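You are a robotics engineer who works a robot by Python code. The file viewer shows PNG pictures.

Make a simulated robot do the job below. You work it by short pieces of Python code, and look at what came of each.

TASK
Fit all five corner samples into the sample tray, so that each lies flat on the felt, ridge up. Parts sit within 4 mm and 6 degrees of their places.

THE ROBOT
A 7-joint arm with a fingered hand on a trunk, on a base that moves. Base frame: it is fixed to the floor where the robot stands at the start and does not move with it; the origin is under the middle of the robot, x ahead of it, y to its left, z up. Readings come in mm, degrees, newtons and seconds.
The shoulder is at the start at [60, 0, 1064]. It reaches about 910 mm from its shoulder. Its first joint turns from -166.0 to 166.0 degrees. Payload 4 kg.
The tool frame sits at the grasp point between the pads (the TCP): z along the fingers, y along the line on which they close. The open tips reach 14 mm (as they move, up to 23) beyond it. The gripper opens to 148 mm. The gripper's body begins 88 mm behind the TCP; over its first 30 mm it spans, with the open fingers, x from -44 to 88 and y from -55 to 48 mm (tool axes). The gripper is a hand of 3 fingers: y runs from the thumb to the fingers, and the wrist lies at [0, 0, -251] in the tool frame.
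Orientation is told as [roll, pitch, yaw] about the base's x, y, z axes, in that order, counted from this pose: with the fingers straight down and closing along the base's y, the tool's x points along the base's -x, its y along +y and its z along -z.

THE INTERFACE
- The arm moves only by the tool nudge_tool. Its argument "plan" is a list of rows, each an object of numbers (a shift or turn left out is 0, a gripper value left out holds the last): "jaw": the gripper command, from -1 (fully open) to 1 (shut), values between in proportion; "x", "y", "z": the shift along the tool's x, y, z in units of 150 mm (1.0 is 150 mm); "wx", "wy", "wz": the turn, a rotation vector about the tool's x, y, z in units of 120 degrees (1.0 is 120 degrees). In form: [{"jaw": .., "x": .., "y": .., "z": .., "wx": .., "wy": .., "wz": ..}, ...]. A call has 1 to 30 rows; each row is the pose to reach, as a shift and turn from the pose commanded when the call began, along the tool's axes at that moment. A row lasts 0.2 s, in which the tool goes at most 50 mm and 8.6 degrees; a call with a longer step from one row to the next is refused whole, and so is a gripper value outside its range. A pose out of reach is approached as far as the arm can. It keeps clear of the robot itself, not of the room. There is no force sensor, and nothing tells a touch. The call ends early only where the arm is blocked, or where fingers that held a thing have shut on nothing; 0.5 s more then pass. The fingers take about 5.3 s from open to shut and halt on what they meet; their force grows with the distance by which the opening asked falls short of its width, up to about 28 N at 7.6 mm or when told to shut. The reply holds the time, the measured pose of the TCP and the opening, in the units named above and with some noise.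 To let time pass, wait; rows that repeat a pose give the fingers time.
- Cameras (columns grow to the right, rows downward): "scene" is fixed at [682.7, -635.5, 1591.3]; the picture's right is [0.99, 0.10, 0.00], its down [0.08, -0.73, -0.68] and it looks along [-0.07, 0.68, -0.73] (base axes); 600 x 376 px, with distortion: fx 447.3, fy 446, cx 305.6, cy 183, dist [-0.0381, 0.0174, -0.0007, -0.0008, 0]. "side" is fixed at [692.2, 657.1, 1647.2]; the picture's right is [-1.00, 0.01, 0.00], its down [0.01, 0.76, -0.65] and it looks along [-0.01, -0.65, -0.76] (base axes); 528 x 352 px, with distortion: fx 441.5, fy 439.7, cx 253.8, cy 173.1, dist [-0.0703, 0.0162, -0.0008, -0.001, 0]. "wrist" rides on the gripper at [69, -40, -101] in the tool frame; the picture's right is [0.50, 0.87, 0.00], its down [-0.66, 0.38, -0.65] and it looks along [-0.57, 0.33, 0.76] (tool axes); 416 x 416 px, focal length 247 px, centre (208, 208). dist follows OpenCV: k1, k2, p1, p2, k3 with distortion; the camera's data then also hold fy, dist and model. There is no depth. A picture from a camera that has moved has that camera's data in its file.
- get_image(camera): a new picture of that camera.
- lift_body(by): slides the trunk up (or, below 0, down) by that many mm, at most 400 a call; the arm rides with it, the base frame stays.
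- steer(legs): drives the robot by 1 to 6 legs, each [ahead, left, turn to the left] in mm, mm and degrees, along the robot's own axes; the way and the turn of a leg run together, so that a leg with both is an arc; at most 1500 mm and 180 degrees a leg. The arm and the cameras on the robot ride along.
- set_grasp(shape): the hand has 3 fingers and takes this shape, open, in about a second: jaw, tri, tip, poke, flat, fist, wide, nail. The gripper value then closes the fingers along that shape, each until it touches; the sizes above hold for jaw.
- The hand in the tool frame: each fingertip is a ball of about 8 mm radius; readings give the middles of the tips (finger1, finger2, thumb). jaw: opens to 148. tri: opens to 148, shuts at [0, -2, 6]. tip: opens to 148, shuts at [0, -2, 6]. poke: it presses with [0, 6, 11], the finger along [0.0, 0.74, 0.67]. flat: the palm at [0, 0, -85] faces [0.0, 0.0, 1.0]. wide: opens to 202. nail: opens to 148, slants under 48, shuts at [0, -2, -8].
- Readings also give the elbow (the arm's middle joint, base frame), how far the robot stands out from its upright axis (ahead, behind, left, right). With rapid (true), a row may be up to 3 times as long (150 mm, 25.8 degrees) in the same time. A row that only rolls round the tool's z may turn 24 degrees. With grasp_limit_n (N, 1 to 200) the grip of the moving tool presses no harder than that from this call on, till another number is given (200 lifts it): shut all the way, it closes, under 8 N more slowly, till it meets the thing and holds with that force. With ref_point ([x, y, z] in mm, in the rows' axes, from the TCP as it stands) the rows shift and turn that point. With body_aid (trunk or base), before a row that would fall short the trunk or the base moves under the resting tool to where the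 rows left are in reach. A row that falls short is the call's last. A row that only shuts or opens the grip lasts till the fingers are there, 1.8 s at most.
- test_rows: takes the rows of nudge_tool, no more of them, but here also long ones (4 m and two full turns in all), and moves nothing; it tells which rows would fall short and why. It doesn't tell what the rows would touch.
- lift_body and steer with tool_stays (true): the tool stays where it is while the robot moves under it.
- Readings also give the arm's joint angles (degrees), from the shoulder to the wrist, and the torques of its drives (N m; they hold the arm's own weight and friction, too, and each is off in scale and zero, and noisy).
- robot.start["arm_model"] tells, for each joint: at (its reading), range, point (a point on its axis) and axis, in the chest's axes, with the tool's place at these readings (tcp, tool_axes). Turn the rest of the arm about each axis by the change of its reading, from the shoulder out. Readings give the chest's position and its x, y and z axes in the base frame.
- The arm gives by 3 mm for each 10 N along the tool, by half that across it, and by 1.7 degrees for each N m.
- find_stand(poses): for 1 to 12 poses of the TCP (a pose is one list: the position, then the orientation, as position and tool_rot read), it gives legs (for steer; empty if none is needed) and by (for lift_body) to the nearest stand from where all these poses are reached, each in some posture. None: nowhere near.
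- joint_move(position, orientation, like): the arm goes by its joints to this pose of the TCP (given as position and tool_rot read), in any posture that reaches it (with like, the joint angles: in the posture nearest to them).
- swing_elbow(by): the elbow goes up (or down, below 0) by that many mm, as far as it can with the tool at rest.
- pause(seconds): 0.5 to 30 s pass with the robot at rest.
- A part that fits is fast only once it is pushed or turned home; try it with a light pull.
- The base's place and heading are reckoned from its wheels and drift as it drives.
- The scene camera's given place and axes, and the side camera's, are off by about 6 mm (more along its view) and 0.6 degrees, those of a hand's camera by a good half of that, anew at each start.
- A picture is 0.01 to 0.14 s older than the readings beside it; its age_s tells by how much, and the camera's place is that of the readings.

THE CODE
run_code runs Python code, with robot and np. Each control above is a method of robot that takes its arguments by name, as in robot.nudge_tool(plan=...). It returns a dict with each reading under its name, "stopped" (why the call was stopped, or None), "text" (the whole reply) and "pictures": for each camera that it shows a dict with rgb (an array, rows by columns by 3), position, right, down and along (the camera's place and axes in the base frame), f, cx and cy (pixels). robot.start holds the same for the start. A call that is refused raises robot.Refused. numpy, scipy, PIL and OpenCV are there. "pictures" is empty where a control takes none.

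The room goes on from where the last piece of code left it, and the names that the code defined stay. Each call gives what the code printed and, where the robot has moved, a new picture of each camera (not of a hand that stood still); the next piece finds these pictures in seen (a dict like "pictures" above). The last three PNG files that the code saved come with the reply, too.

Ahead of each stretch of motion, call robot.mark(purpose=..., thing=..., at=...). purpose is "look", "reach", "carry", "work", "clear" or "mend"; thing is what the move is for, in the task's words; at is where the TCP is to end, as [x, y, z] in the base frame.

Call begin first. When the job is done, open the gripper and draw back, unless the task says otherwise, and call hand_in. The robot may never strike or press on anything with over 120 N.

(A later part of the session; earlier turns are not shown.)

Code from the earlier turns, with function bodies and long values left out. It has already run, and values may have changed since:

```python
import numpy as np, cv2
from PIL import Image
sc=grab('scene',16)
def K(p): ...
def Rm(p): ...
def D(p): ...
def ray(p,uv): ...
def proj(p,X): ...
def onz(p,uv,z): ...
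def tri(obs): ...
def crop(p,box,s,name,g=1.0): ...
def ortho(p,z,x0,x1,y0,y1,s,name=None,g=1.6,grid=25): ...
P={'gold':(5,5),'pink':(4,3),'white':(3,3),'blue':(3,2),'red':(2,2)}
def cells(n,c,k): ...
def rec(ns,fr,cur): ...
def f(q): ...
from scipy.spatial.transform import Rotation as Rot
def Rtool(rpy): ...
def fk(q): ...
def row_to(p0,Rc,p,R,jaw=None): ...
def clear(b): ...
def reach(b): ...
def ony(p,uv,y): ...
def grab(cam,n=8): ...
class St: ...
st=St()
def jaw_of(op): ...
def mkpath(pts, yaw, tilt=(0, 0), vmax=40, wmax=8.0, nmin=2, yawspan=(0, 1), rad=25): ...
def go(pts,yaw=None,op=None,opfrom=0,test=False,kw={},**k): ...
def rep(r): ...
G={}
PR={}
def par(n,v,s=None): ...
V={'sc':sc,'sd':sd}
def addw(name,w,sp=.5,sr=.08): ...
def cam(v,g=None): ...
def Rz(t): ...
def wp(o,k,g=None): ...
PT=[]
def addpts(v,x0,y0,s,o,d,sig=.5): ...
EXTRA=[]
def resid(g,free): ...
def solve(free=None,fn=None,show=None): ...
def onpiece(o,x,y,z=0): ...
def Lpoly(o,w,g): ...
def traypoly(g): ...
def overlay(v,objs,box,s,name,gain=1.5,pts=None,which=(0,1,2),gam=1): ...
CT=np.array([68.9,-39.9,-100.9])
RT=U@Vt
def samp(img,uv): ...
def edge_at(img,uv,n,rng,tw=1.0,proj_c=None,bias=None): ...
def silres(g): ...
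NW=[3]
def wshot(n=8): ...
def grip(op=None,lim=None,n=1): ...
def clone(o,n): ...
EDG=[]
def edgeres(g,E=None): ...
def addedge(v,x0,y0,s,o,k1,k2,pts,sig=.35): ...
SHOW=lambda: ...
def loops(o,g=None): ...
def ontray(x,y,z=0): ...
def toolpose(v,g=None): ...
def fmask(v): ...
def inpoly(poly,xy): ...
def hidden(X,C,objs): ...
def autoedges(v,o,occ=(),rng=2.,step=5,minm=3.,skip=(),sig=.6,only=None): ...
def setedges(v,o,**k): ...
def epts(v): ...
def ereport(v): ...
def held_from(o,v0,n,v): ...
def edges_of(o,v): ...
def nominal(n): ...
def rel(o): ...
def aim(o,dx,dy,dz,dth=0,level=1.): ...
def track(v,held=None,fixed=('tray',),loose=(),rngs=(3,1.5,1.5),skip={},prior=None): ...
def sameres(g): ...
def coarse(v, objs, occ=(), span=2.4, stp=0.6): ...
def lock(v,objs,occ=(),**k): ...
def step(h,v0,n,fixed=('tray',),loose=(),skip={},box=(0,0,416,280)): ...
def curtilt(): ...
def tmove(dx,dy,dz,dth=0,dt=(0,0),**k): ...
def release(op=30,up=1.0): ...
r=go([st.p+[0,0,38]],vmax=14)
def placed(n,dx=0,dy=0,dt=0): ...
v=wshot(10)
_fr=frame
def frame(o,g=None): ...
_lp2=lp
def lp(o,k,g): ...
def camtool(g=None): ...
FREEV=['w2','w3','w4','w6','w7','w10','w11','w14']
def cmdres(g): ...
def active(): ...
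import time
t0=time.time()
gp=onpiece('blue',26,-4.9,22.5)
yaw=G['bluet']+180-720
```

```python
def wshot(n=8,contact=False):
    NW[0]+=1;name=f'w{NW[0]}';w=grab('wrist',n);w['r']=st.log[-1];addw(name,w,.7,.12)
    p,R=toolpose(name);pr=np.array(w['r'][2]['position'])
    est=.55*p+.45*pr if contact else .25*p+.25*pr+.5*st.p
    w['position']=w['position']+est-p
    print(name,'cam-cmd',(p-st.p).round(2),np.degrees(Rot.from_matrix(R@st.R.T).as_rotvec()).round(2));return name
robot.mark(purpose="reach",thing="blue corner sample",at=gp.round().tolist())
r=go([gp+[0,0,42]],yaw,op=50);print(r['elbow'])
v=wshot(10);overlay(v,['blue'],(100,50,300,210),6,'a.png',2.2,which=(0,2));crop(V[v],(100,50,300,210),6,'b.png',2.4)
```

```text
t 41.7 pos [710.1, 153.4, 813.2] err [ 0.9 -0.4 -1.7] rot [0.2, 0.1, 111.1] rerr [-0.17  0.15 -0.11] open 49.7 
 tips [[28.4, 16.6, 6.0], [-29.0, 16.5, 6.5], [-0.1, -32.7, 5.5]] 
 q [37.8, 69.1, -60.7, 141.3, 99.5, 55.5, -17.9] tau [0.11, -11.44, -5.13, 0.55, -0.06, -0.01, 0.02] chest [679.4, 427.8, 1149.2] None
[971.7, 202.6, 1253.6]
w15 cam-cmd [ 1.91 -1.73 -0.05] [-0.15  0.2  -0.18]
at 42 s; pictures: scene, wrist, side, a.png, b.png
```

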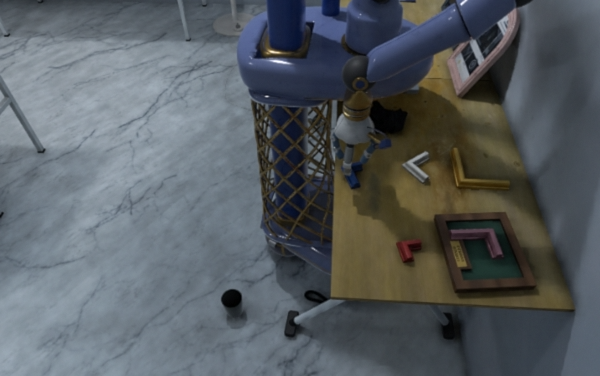

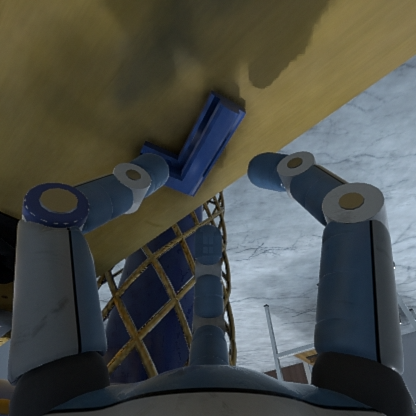

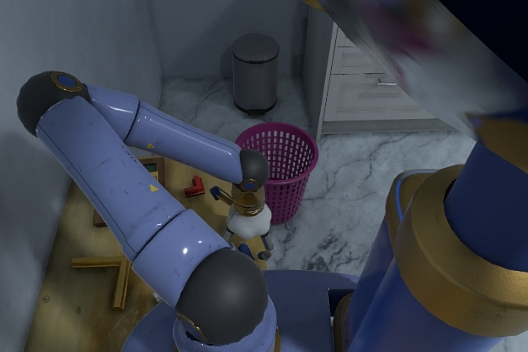

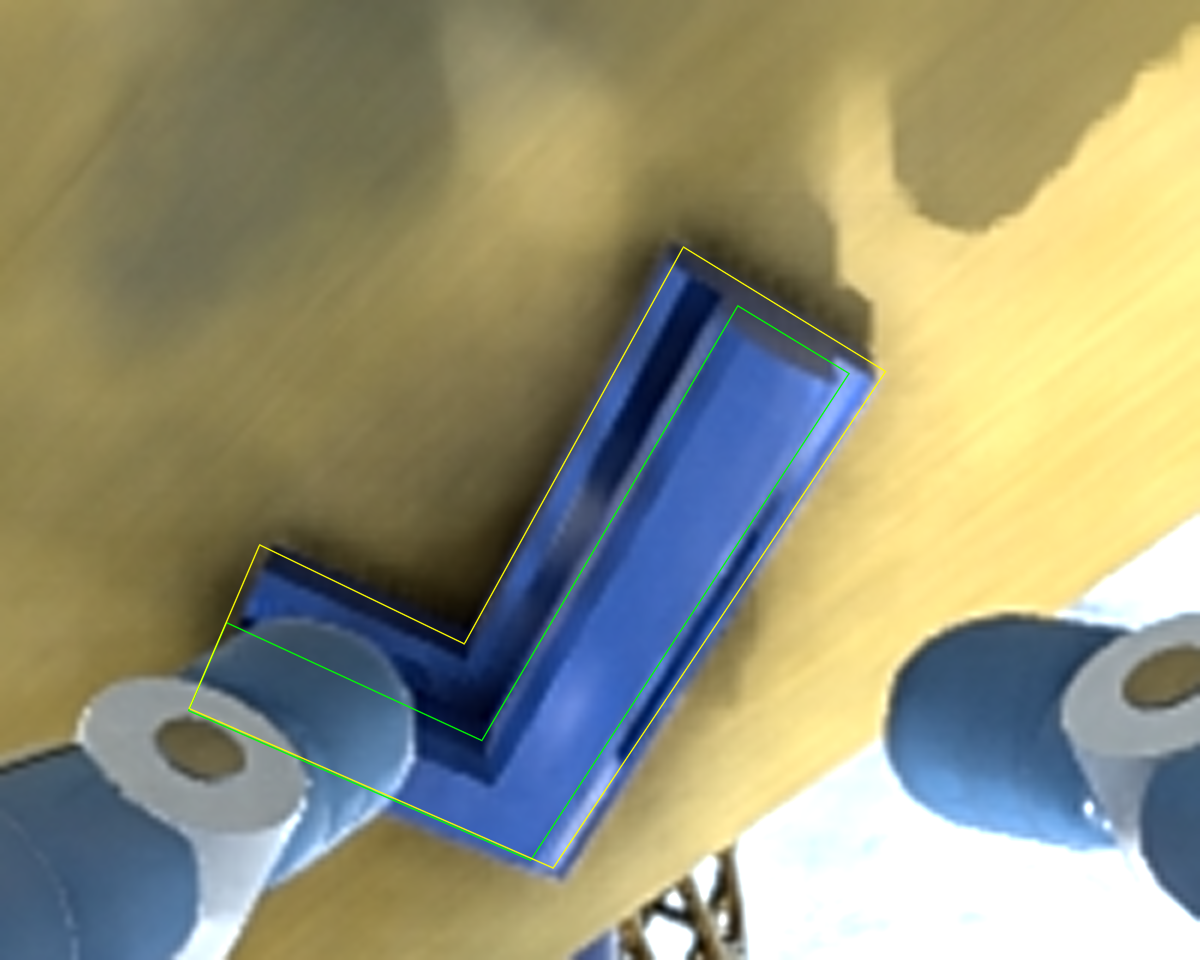

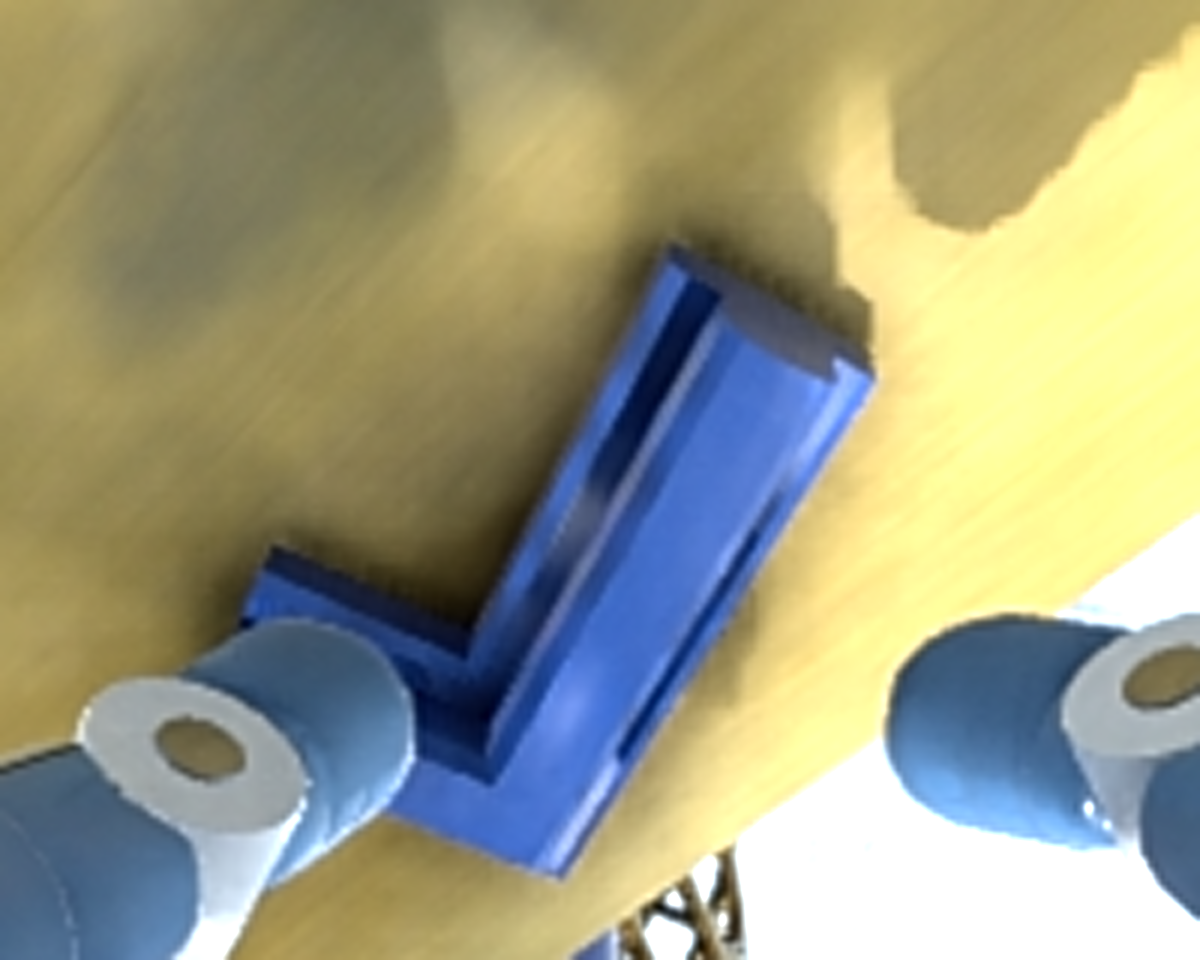

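```python
addpts('w15',100,50,6,'blue',dict(f2=(671,241),s1=(877,378),s0=(562,880),f4=(276,545),s4=(263,568),s3=(467,657),w3=(486,753),w1=(833,379),w2=(726,318)),.5)
def ptfit(v,o):
    Pp=[p for p in PT if p[0]==v and p[1]==o]
    solve([o+k for k in 'xyztab' if o+k in G],lambda g:np.concatenate([(proj(cam(v,g),wp(o,k,g))[0]-uv)/(s*3) for _,o,k,uv,s in Pp]),show=False)
ptfit('w15','blue');track('w15',None,(),('blue',),rngs=(1.5,))
gp=onpiece('blue',25,-4.9,21.8);yaw=G['bluet']+180-720;print(gp,yaw)
r=go([gp+[0,0,20],gp],yaw,op=36,vmax=12,yawspan=(0,.5))
v=wshot();lock(v,['blue']);track(v,None,('blue',),(),rngs=(2,1.5));print('true-cmd',(toolpose(v)[0]-st.p).round(2))
overlay(v,['blue'],(90,70,330,260),5,'a.png',2.2,pts=epts(v))
```

```text
rms 0.66 93 w15_0=-0.00(0.70) w15_1=-0.03(0.59) w15_2=0.03(0.54) w15_3=-0.05(0.11) w15_4=0.02(0.12) w15_5=0.02(0.12) bluex=702.41(0.81) bluey=180.43(0.79) bluet=293.11(0.20)
w15 blue.s0:0.07±0.15(19) blue.f1:0.11±0.12(7) blue.f2:-0.80±0.42(14) blue.s2:0.72±0.30(13) blue.f3:-0.17±0.19(7) blue.s3:-0.05±0.06(6)
[707.71393952 155.51696948 772.19342552] -246.89167649323758
t 43.4 pos [707.6, 156.5, 772.6] err [-0.1  1.   0.4] rot [0.2, 0.1, 112.7] rerr [-0.17  0.15 -0.41] open 36.6 
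 tips [[22.3, 13.7, 6.5], [-22.1, 12.9, 6.4], [-0.4, -25.9, 6.1]] 
 q [40.8, 74.8, -54.2, 138.9, 108.0, 55.2, -23.4] tau [0.47, -11.49, -5.05, 1.66, 0.05, 0.04, -0.04] chest [679.5, 427.8, 1149.2] None
w16 cam-cmd [ 0.17 -0.68  0.28] [ 0.05  0.17 -0.42]
coarse [-0.6  0.6  0. ]
rms 0.27 54 w16_0=-0.62(0.27) w16_1=0.40(0.30) w16_2=0.56(0.39) w16_3=0.02(0.11) w16_4=0.05(0.11) w16_5=-0.01(0.11)
w16 blue.s0:0.08±0.22(12) blue.f1:0.05±0.13(9) blue.f2:0.00±0.07(13) blue.s2:0.05±0.08(12) blue.w3:-0.04±0.05(2)
true-cmd [-0.1   1.1   0.04]
at 43 s; pictures: scene, wrist, side, a.png
```

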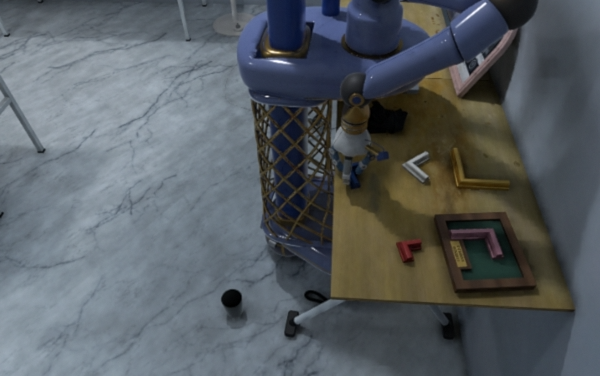

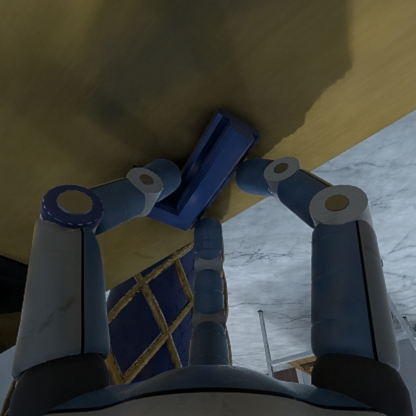

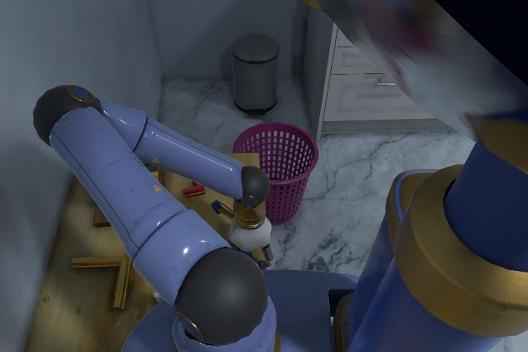

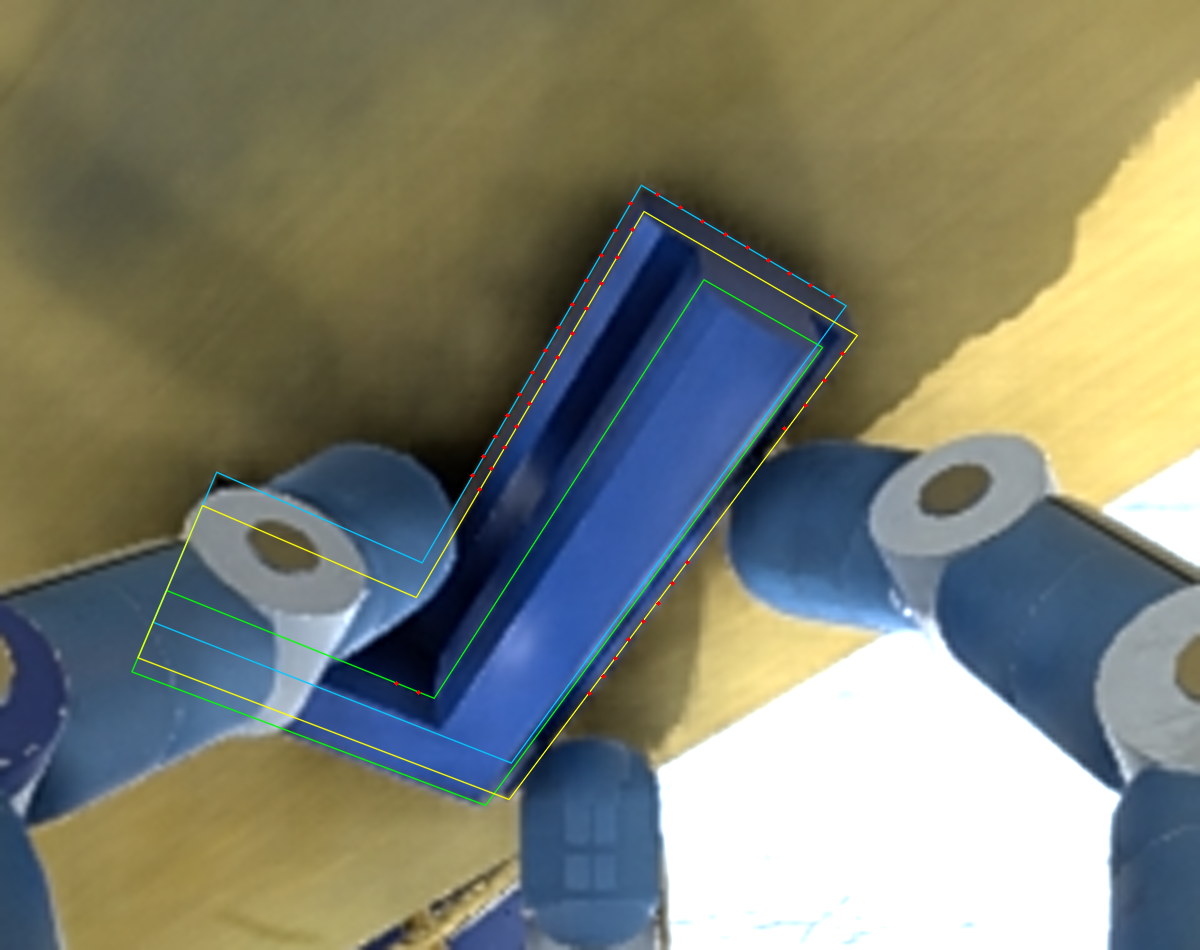

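```python
r=grip(lim=5);tips=np.array(r['fingertips'])
ok=abs(tips[0,0]+tips[1,0])<3 and abs(tips[0,1]-tips[1,1])<2.5 and 18<r['opening']<26
if ok:
    xy,th=nominal('blue');tp=ontray(xy[0]-4.9,xy[1]-24-2,29);yaw=G['tth']+90-360
    robot.mark(purpose="carry",thing="blue corner sample",at=(tp-[0,0,14]).round().tolist())
    pts=[st.p+[0,0,42],tp+[0,0,18],tp]
    if go(pts,yaw,test=True):
        r=go(pts,yaw,vmax=22,yawspan=(.1,.9));print(r['elbow'])
        v=wshot(10);held_from('blue','w16','blue_H',v);lock(v,['tray','pink_T'],['blue_H']);held_from('blue','w16','blue_H',v)
        track(v,'blue_H',('tray','pink_T'),rngs=(2.5,1.5));rel('blue_H')
        overlay(v,['tray','pink_T','blue_H'],(0,0,416,290),3,'a.png',2.2,pts=epts(v));crop(V[v],(130,90,290,250),7,'b.png',2.6)
```

```text
t 45.1 pos [707.6, 156.5, 772.6] err [-0.1  1.   0.4] rot [0.2, 0.1, 112.7] rerr [-0.17  0.15 -0.41] open 21.9 
 tips [[13.1, 10.8, 4.8], [-11.0, 8.6, 5.7], [0.2, -19.6, 6.0]] 
 q [40.8, 74.9, -54.2, 138.9, 108.1, 55.2, -23.4] tau [0.15, -12.29, -4.61, 1.81, 0.0, 0.1, -0.06] chest [679.5, 427.9, 1149.2] None
12 every row is in reach
fingertips at the last pose, as now bent (base frame): [[979.0, -72.0, 793.0], [977.0, -48.0, 793.0], [1007.0, -55.0, 792.0]]
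t 49.8 pos [988.3, -58.7, 797.5] err [ 1.2 -0.8 -0.4] rot [-0.1, 0.1, 99.4] rerr [-0.08 -0.11  0.32] open 20.8 
 tips [[9.8, 6.8, 2.8], [-8.0, 7.4, 4.1], [-0.3, -18.0, 5.0]] 
 q [29.5, 80.1, -59.5, 79.3, 73.1, 62.6, 68.5] tau [0.91, -17.51, -6.21, -1.83, 0.06, -0.07, -0.03] chest [679.6, 427.8, 1148.8] None
[1013.4, 234.7, 1188.1]
w17 cam-cmd [ 1.92 -1.56  0.66] [ 0.02 -0.2   0.27]
coarse [-0.6 -0.6 -0.6]
rms 0.47 242 w17_0=-0.48(0.24) w17_1=-0.28(0.22) w17_2=-0.35(0.09) w17_3=-0.09(0.07) w17_4=0.01(0.08) w17_5=0.13(0.05) blue_Hx=989.31(0.82) blue_Hy=-35.39(0.81) blue_Hz=775.20(1.61) blue_Ht=-80.73(0.90) blue_Ha=-2.19(1.94) blue_Hb=-0.79(2.19)
w17 tray.p0:-0.21±0.34(27) tray.p1:-0.41±0.18(34) tray.p2:0.14±0.27(20) tray.p6:0.26±0.12(7) tray.p7:0.36±0.05(10) tray.o00:-0.09±0.37(18) tray.o11:0.19±0.28(24) tray.o01:0.15±0.21(18) tray.q2:0.10±0.23(18) tray.q7:-0.26±0.15(2) pink_T.w2:0.53±0.07(7) pink_T.s3:-0.07±0.11(6) pink_T.f4:0.72±0.24(10) pink_T.s5:0.69±0.11(13) blue_H.s0:0.00±0.04(5) blue_H.f1:-0.01±0.11(9) blue_H.f3:0.07±0.07(2)
blue_H rot [-0.8   2.19  0.19] corner [ 0.87 -4.17 13.95] endA [ 1.1  -4.16 14.83] endB [ 0.84 -4.05 12.49]
at 50 s; pictures: scene, wrist, side, a.png, b.png
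```

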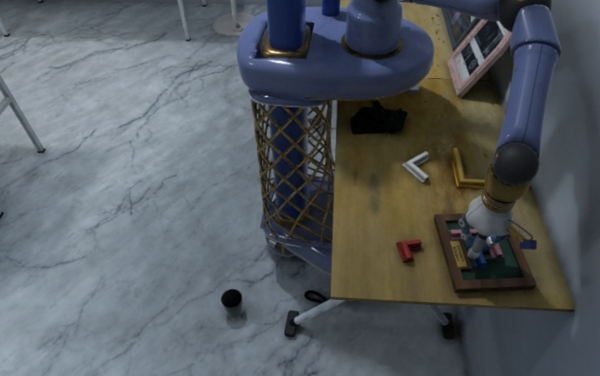

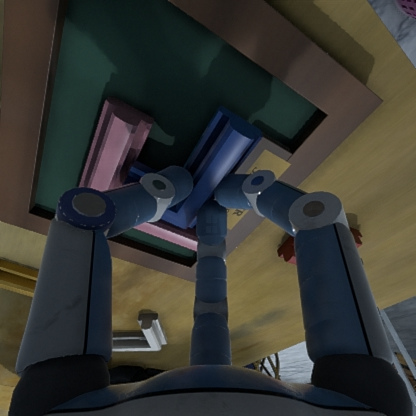

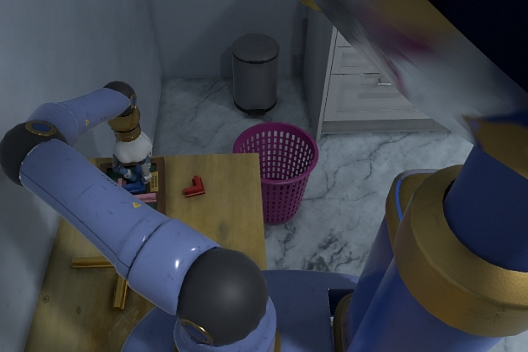

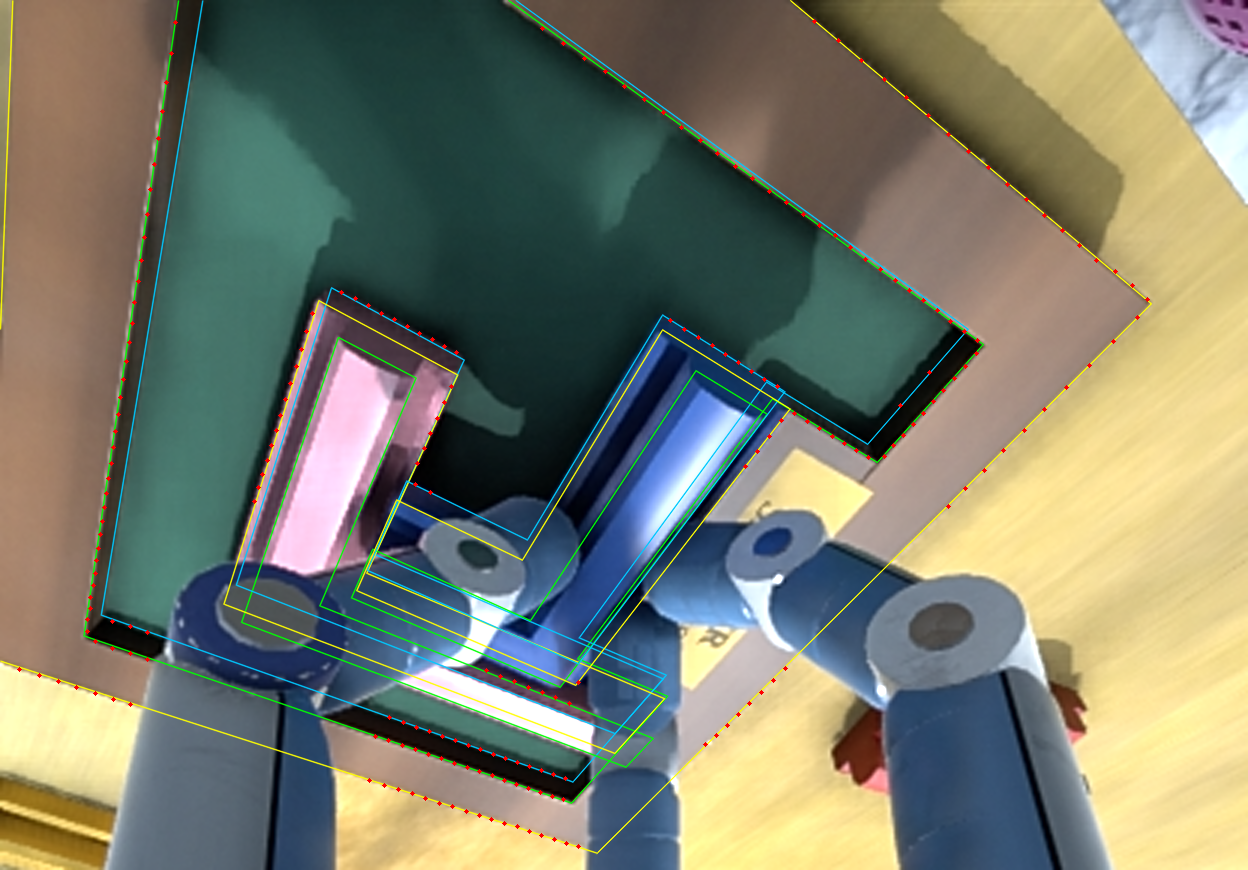

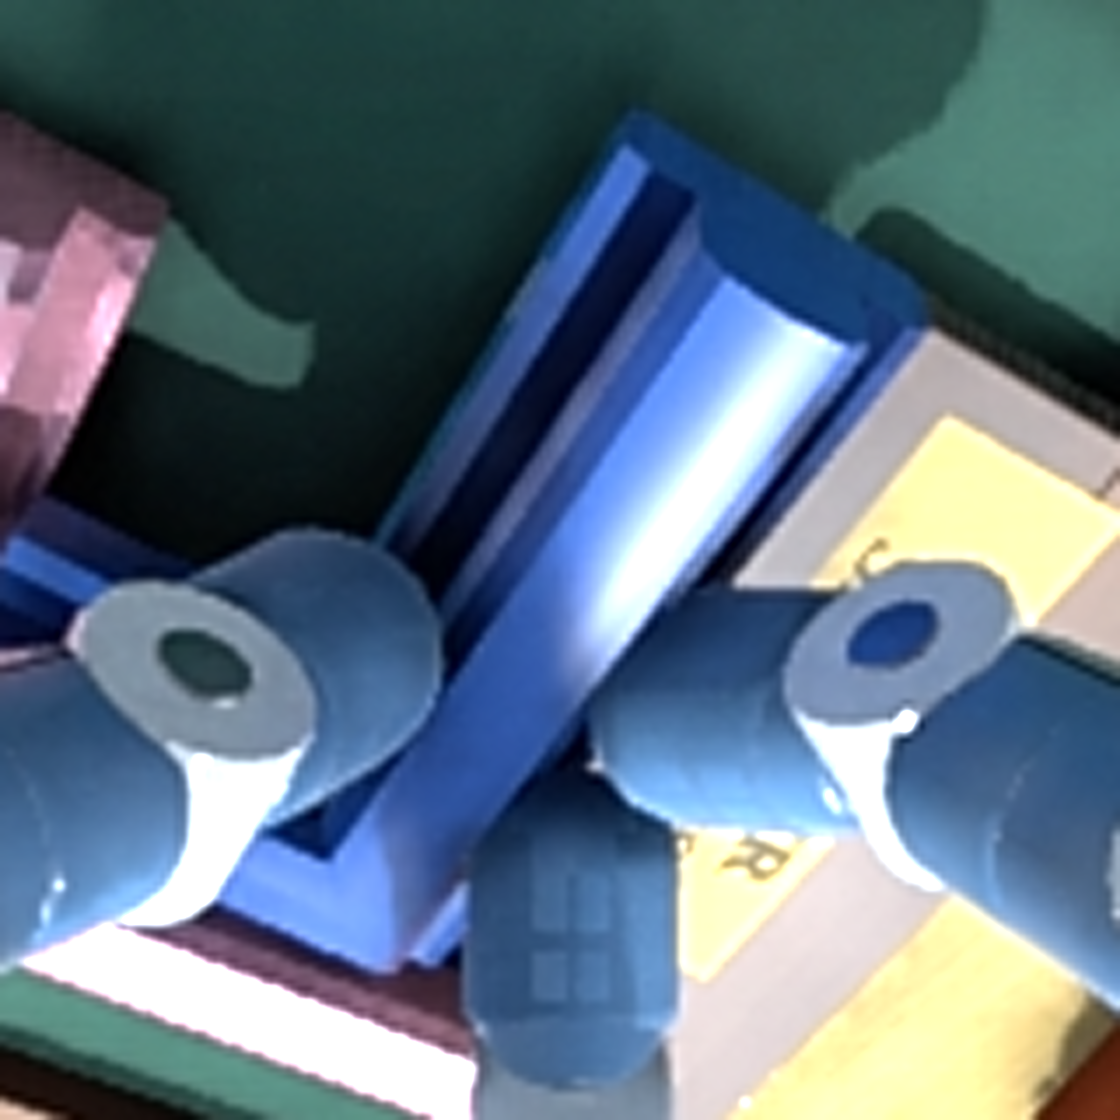

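```python
def gcrop(v,box,s,name,gain=2.2,gam=.55):
    a=V[v]['rgbf'][box[1]:box[3],box[0]:box[2]].astype(np.float32)
    a=(255*np.clip(cv2.resize(a,None,fx=s,fy=s,interpolation=cv2.INTER_CUBIC)*gain/255,0,1)**gam).astype(np.uint8)
    if name: Image.fromarray(a).save(name)
    return a
w=grab('wrist',20);V['w17']['rgbf']=w['rgbf']
gcrop('w17',(180,95,280,185),11,'a.png');gcrop('w17',(110,150,210,240),11,'b.png');gcrop('w17',(75,85,175,185),10,'c.png',1.6,.7);
```

```text
at 50 s; pictures: a.png, b.png, c.png
```

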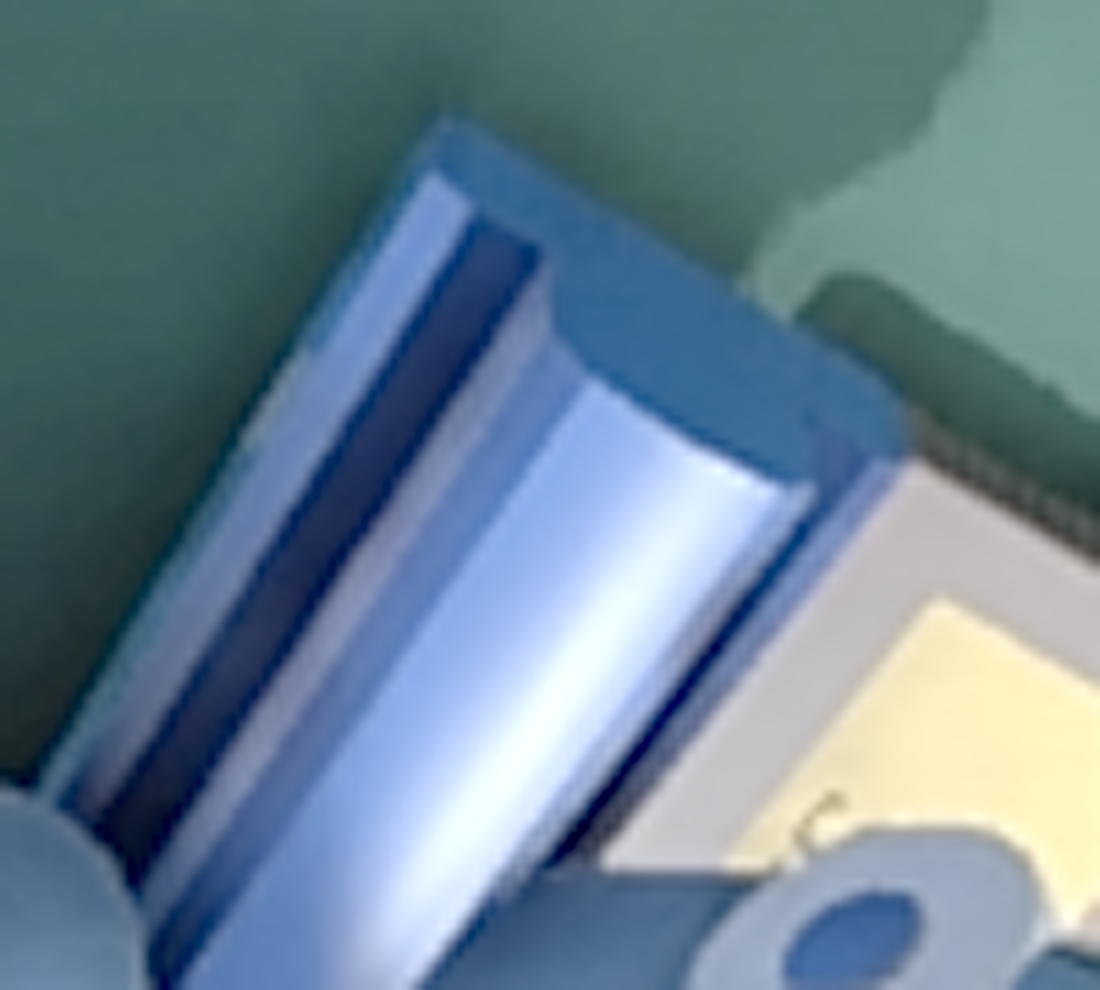

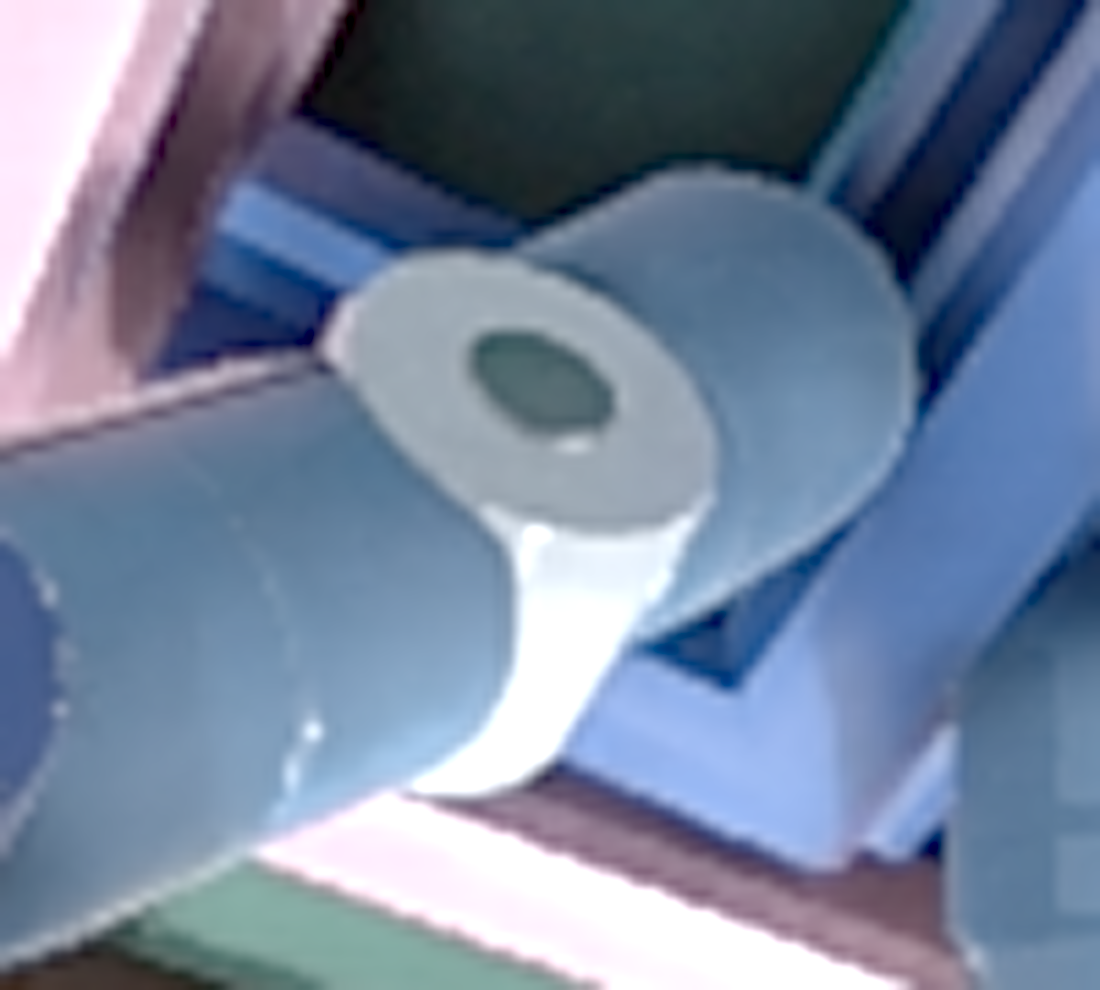

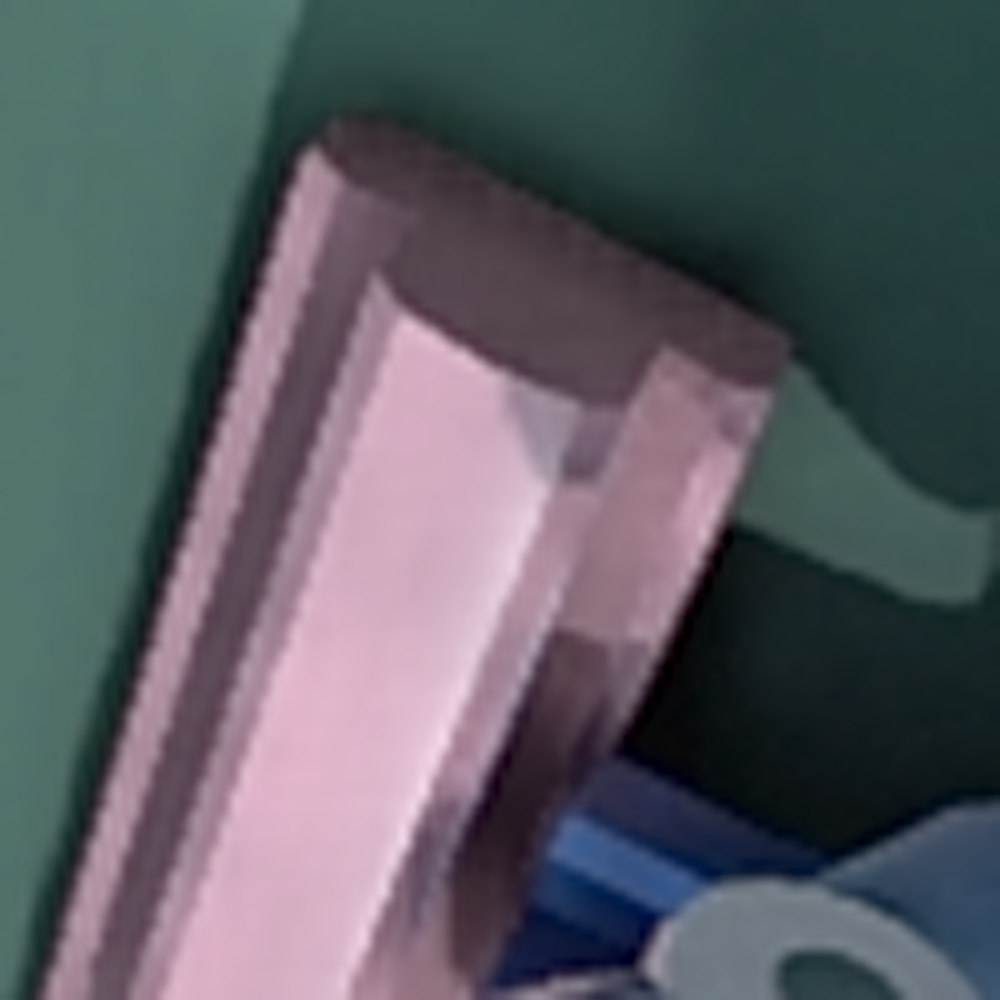

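```python
addpts('w17',180,95,11,'blue_H',dict(f2=(447,113),s2=(433,171),v2=(544,250),w2=(553,335),w1=(817,488),s1=(914,455),f1=(893,388)),.35)
addpts('w17',110,150,11,'blue_H',dict(f4=(300,115),s4=(246,180),s0=(908,862),w3=(724,618)),.4)
addpts('w17',75,85,10,'pink_T',dict(s5=(311,146),w5=(376,266),w4=(632,404),v4=(666,344),s4=(780,387),f4=(797,338)),.35)
_ae=autoedges
def autoedges(v,o,**k):
    k.setdefault('minm',1.8);return _ae(v,o,**k)
ptfit('w17','blue_H');track('w17','blue_H',('tray','pink_T'),rngs=(1.5,))
FREEV+=['w15','w16','w17']
EDG[:]=[e for e in EDG if not(e[0]=='w15' and e[2] in('f2','s2'))]
solve(active(),show=SHOW());ereport('w17');rel('pink_T');rel('blue_H');print((toolpose('w17')[0]-st.p).round(2))
overlay('w17',['tray','pink_T','blue_H'],(70,85,310,250),5,'a.png',2.2,pts=epts('w17'),gam=.7)
```

```text
rms 0.64 280 w17_0=-0.36(0.21) w17_1=0.06(0.19) w17_2=-0.32(0.08) w17_3=-0.17(0.07) w17_4=0.02(0.07) w17_5=0.20(0.05) blue_Hx=988.87(0.17) blue_Hy=-35.74(0.17) blue_Hz=774.78(0.32) blue_Ht=-79.85(0.16) blue_Ha=-3.07(0.39) blue_Hb=-2.69(0.33)
w17 tray.p0:-0.37±0.39(27) tray.p1:-0.50±0.24(34) tray.p2:0.20±0.35(20) tray.p6:0.33±0.13(7) tray.p7:0.51±0.05(10) tray.o00:-0.15±0.37(18) tray.o11:0.23±0.40(24) tray.o01:0.25±0.20(18) tray.q2:0.15±0.30(18) tray.q7:-0.15±0.23(7) pink_T.w2:0.46±0.11(7) pink_T.s3:0.12±0.13(6) pink_T.f4:0.45±0.26(10) pink_T.s5:0.52±0.13(13) blue_H.s0:-0.01±0.00(4) blue_H.f1:0.33±0.13(9) blue_H.f3:-0.34±0.01(2)
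rms 0.47 2407 c=25.87(0.06) wb=25.08(0.07) wr=10.98(0.40) hb=7.11(0.09) ht=18.30(0.29) zt=750.25(0.43) tx=962.88(0.28) ty=-127.20(0.29) tth=9.05(0.08) W=129.98(0.25) H=155.83(0.28) rim=19.33(0.06) zr=769.33(0.40) dep=7.72(0.10) bx=25.86(0.10) by0=26.84(0.12) by1=103.37(0.21) goldx=993.70(0.51) goldy=162.83(0.47) goldt=3.48(0.26) pinkx=737.73(0.34) pinky=-9.93(0.33) pinkt=272.87(0.13) whitex=863.74(0.54) whitey=210.02(0.68) whitet=-49.13(0.58) bluex=702.40(0.40) bluey=180.07(0.39) bluet=293.10(0.18) redx=842.26(0.43) redy=-46.76(0.54) redt=286.90(0.82) wm0=0.09(0.30) wm1=-4.15(0.31) wm2=-4.86(0.35) wm3=0.11(0.06) wm4=-0.29(0.07) wm5=-0.18(0.05) rv=8.43(0.09) ww=13.26(0.08) hw=15.93(0.11) pink_1x=733.11(0.39) pink_1y=-10.93(0.39) pink_1t=276.22(0.13) pink_Hx=1031.87(0.31) pink_Hy=1.61(0.28) pink_Hz=780.11(0.52) pink_Ht=-170.96(0.14) pink_Ha=-1.62(0.31) pink_Hb=-0.93(0.44) pink_H2x=1034.86(0.31) pink_H2y=5.23(0.28) pink_H2z=762.50(0.53) pink_H2t=-171.01(0.14) pink_H2a=-0.62(0.31) pink_H2b=-0.43(0.44) pink_Tx=91.20(0.23) pink_Ty=115.49(0.23) pink_Tt=179.58(0.13) pz=0.98(0.21) hv=8.11(0.15) cb0=-0.86(0.24) cb1=-0.16(0.24) cb2=-0.57(0.26) blue_Hx=988.58(0.31) blue_Hy=-35.32(0.32) blue_Hz=774.48(0.52) blue_Ht=-80.02(0.18) blue_Ha=-3.30(0.40) blue_Hb=-2.58(0.33)
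w17 tray.p0:-0.03±0.25(27) tray.p1:-0.03±0.11(34) tray.p2:-0.02±0.10(20) tray.p6:0.14±0.09(7) tray.p7:0.22±0.05(10) tray.o00:-0.02±0.38(18) tray.o11:0.01±0.09(24) tray.o01:0.03±0.18(18) tray.q2:0.03±0.09(18) tray.q7:-0.32±0.23(7) pink_T.w2:0.01±0.08(7) pink_T.s3:0.32±0.11(6) pink_T.f4:0.08±0.24(10) pink_T.s5:0.27±0.08(13) blue_H.s0:-0.00±0.00(4) blue_H.f1:0.33±0.13(9) blue_H.f3:-0.36±0.01(2)
pink_T rot [ 0.    0.   -0.42] corner [ 0.34 -1.23  0.98] endA [ 0.35 -0.57  0.98] endB [-0.12 -1.23  0.98]
blue_H rot [-2.61  3.28  0.93] corner [ 0.71 -4.16 12.87] endA [ 1.84 -4.09 15.76] endB [ 0.65 -3.59 10.66]
[ 1.24 -0.46 -0.03]
at 50 s; pictures: a.png
```

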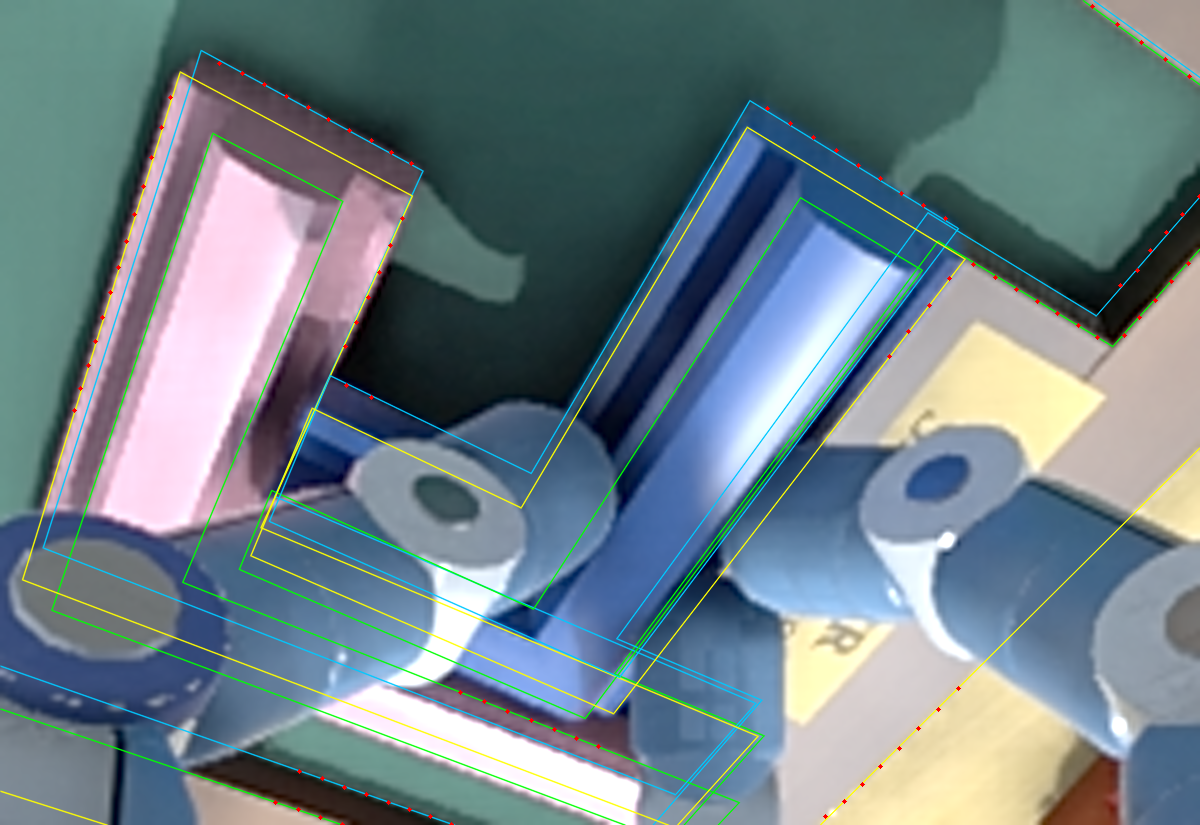

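```python
def step(h,v0,n,fixed=('tray',),loose=(),skip={},box=(0,0,416,280),s=3,contact=False,pri=(.5,.5,.3,.6,.6,.6)):
    v=wshot(12,contact);held_from(h,v0,n,v);lock(v,fixed,(n,));held_from(h,v0,n,v)
    track(v,None,fixed,(),rngs=(2,),skip=skip) if False else None
    # fix the camera on the tray first, then the held piece
    for o in fixed: setedges(v,o,occ=list(fixed)+[n],rng=2,skip=skip.get(o,()))
    E=[e for e in EDG if e[0]==v];solve([f'{v}_{i}' for i in range(6)],lambda g:edgeres(g,E),show=False);held_from(h,v0,n,v)
    print('if unmoved in the grip:');rel(n)
    for k,sg in zip('xyztab',pri): PR[n+k]=(G[n+k],sg)
    track(v,n,fixed,loose,rngs=(2,1.5),skip=skip);rel(n);print('true-cmd',(toolpose(v)[0]-st.p).round(2))
    overlay(v,list(fixed)+list(loose)+[n],box,s,'a.png',2.0,pts=epts(v),gam=.75);return v
pn,yaw,tl=aim('blue_H',0,-3.0,9.0,level=.55);print(pn-st.p,yaw,tl)
r=go([pn],yaw,tilt=tl,vmax=2.5)
v=step('blue_H','w17','blue_H2',('tray','pink_T'),box=(70,85,310,250),s=5);gcrop(v,(110,95,290,245),7,'b.png');
```

```text
[-1.891653    0.37632957 -5.24110445] -261.8471159566417 (np.float64(1.6876692550562726), np.float64(-1.5707962011473409))
t 51.2 pos [986.4, -58.0, 792.5] err [ 1.2 -0.5 -0.2] rot [-1.9, -1.4, 98.1] rerr [-0.03 -0.11 -0.08] open 20.8 
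 tips [[9.8, 6.8, 2.8], [-8.0, 7.4, 4.1], [-0.3, -18.0, 5.0]] 
 q [31.2, 80.2, -58.3, 78.7, 73.7, 63.6, 68.5] tau [0.77, -17.64, -6.07, -1.99, 0.05, 0.08, -0.03] chest [679.5, 427.8, 1148.8] None
w18 cam-cmd [ 0.43 -0.06 -1.61] [-0.12 -0.09 -0.14]
coarse [-1.2  0.6 -0.6]
if unmoved in the grip:
blue_H2 rot [-1.19  1.56 -0.35] corner [ 0.08 -1.85  8.69] endA [-0.29 -1.83 10.04] endB [ 0.07 -2.09  7.65]
rms 0.28 271 w18_0=-0.91(0.24) w18_1=0.63(0.19) w18_2=-0.38(0.08) w18_3=0.04(0.07) w18_4=0.05(0.07) w18_5=0.09(0.05) blue_H2x=987.55(0.37) blue_H2y=-33.26(0.21) blue_H2z=770.39(0.28) blue_H2t=-81.28(0.34) blue_H2a=-1.29(0.51) blue_H2b=-1.06(0.53)
w18 tray.p0:-0.02±0.26(26) tray.p1:-0.08±0.12(34) tray.p2:-0.04±0.13(20) tray.p6:0.08±0.06(7) tray.p7:0.32±0.06(11) tray.o00:-0.05±0.38(16) tray.o11:-0.04±0.06(23) tray.o01:0.07±0.18(19) tray.q1:-0.06±0.11(33) tray.q2:0.05±0.08(19) tray.q7:-0.59±0.21(4) pink_T.w2:0.09±0.08(8) pink_T.f4:0.15±0.14(10) pink_T.s5:0.21±0.06(14) blue_H2.s0:0.01±0.19(4) blue_H2.f1:0.06±0.14(9) blue_H2.f3:-0.29±0.00(2)
blue_H2 rot [-1.06  1.29 -0.33] corner [ 0.02 -1.96  8.77] endA [-0.34 -1.95  9.97] endB [ 0.01 -2.19  7.91]
true-cmd [1.01 0.7  0.35]
at 51 s; pictures: scene, wrist, side, a.png, b.png
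```

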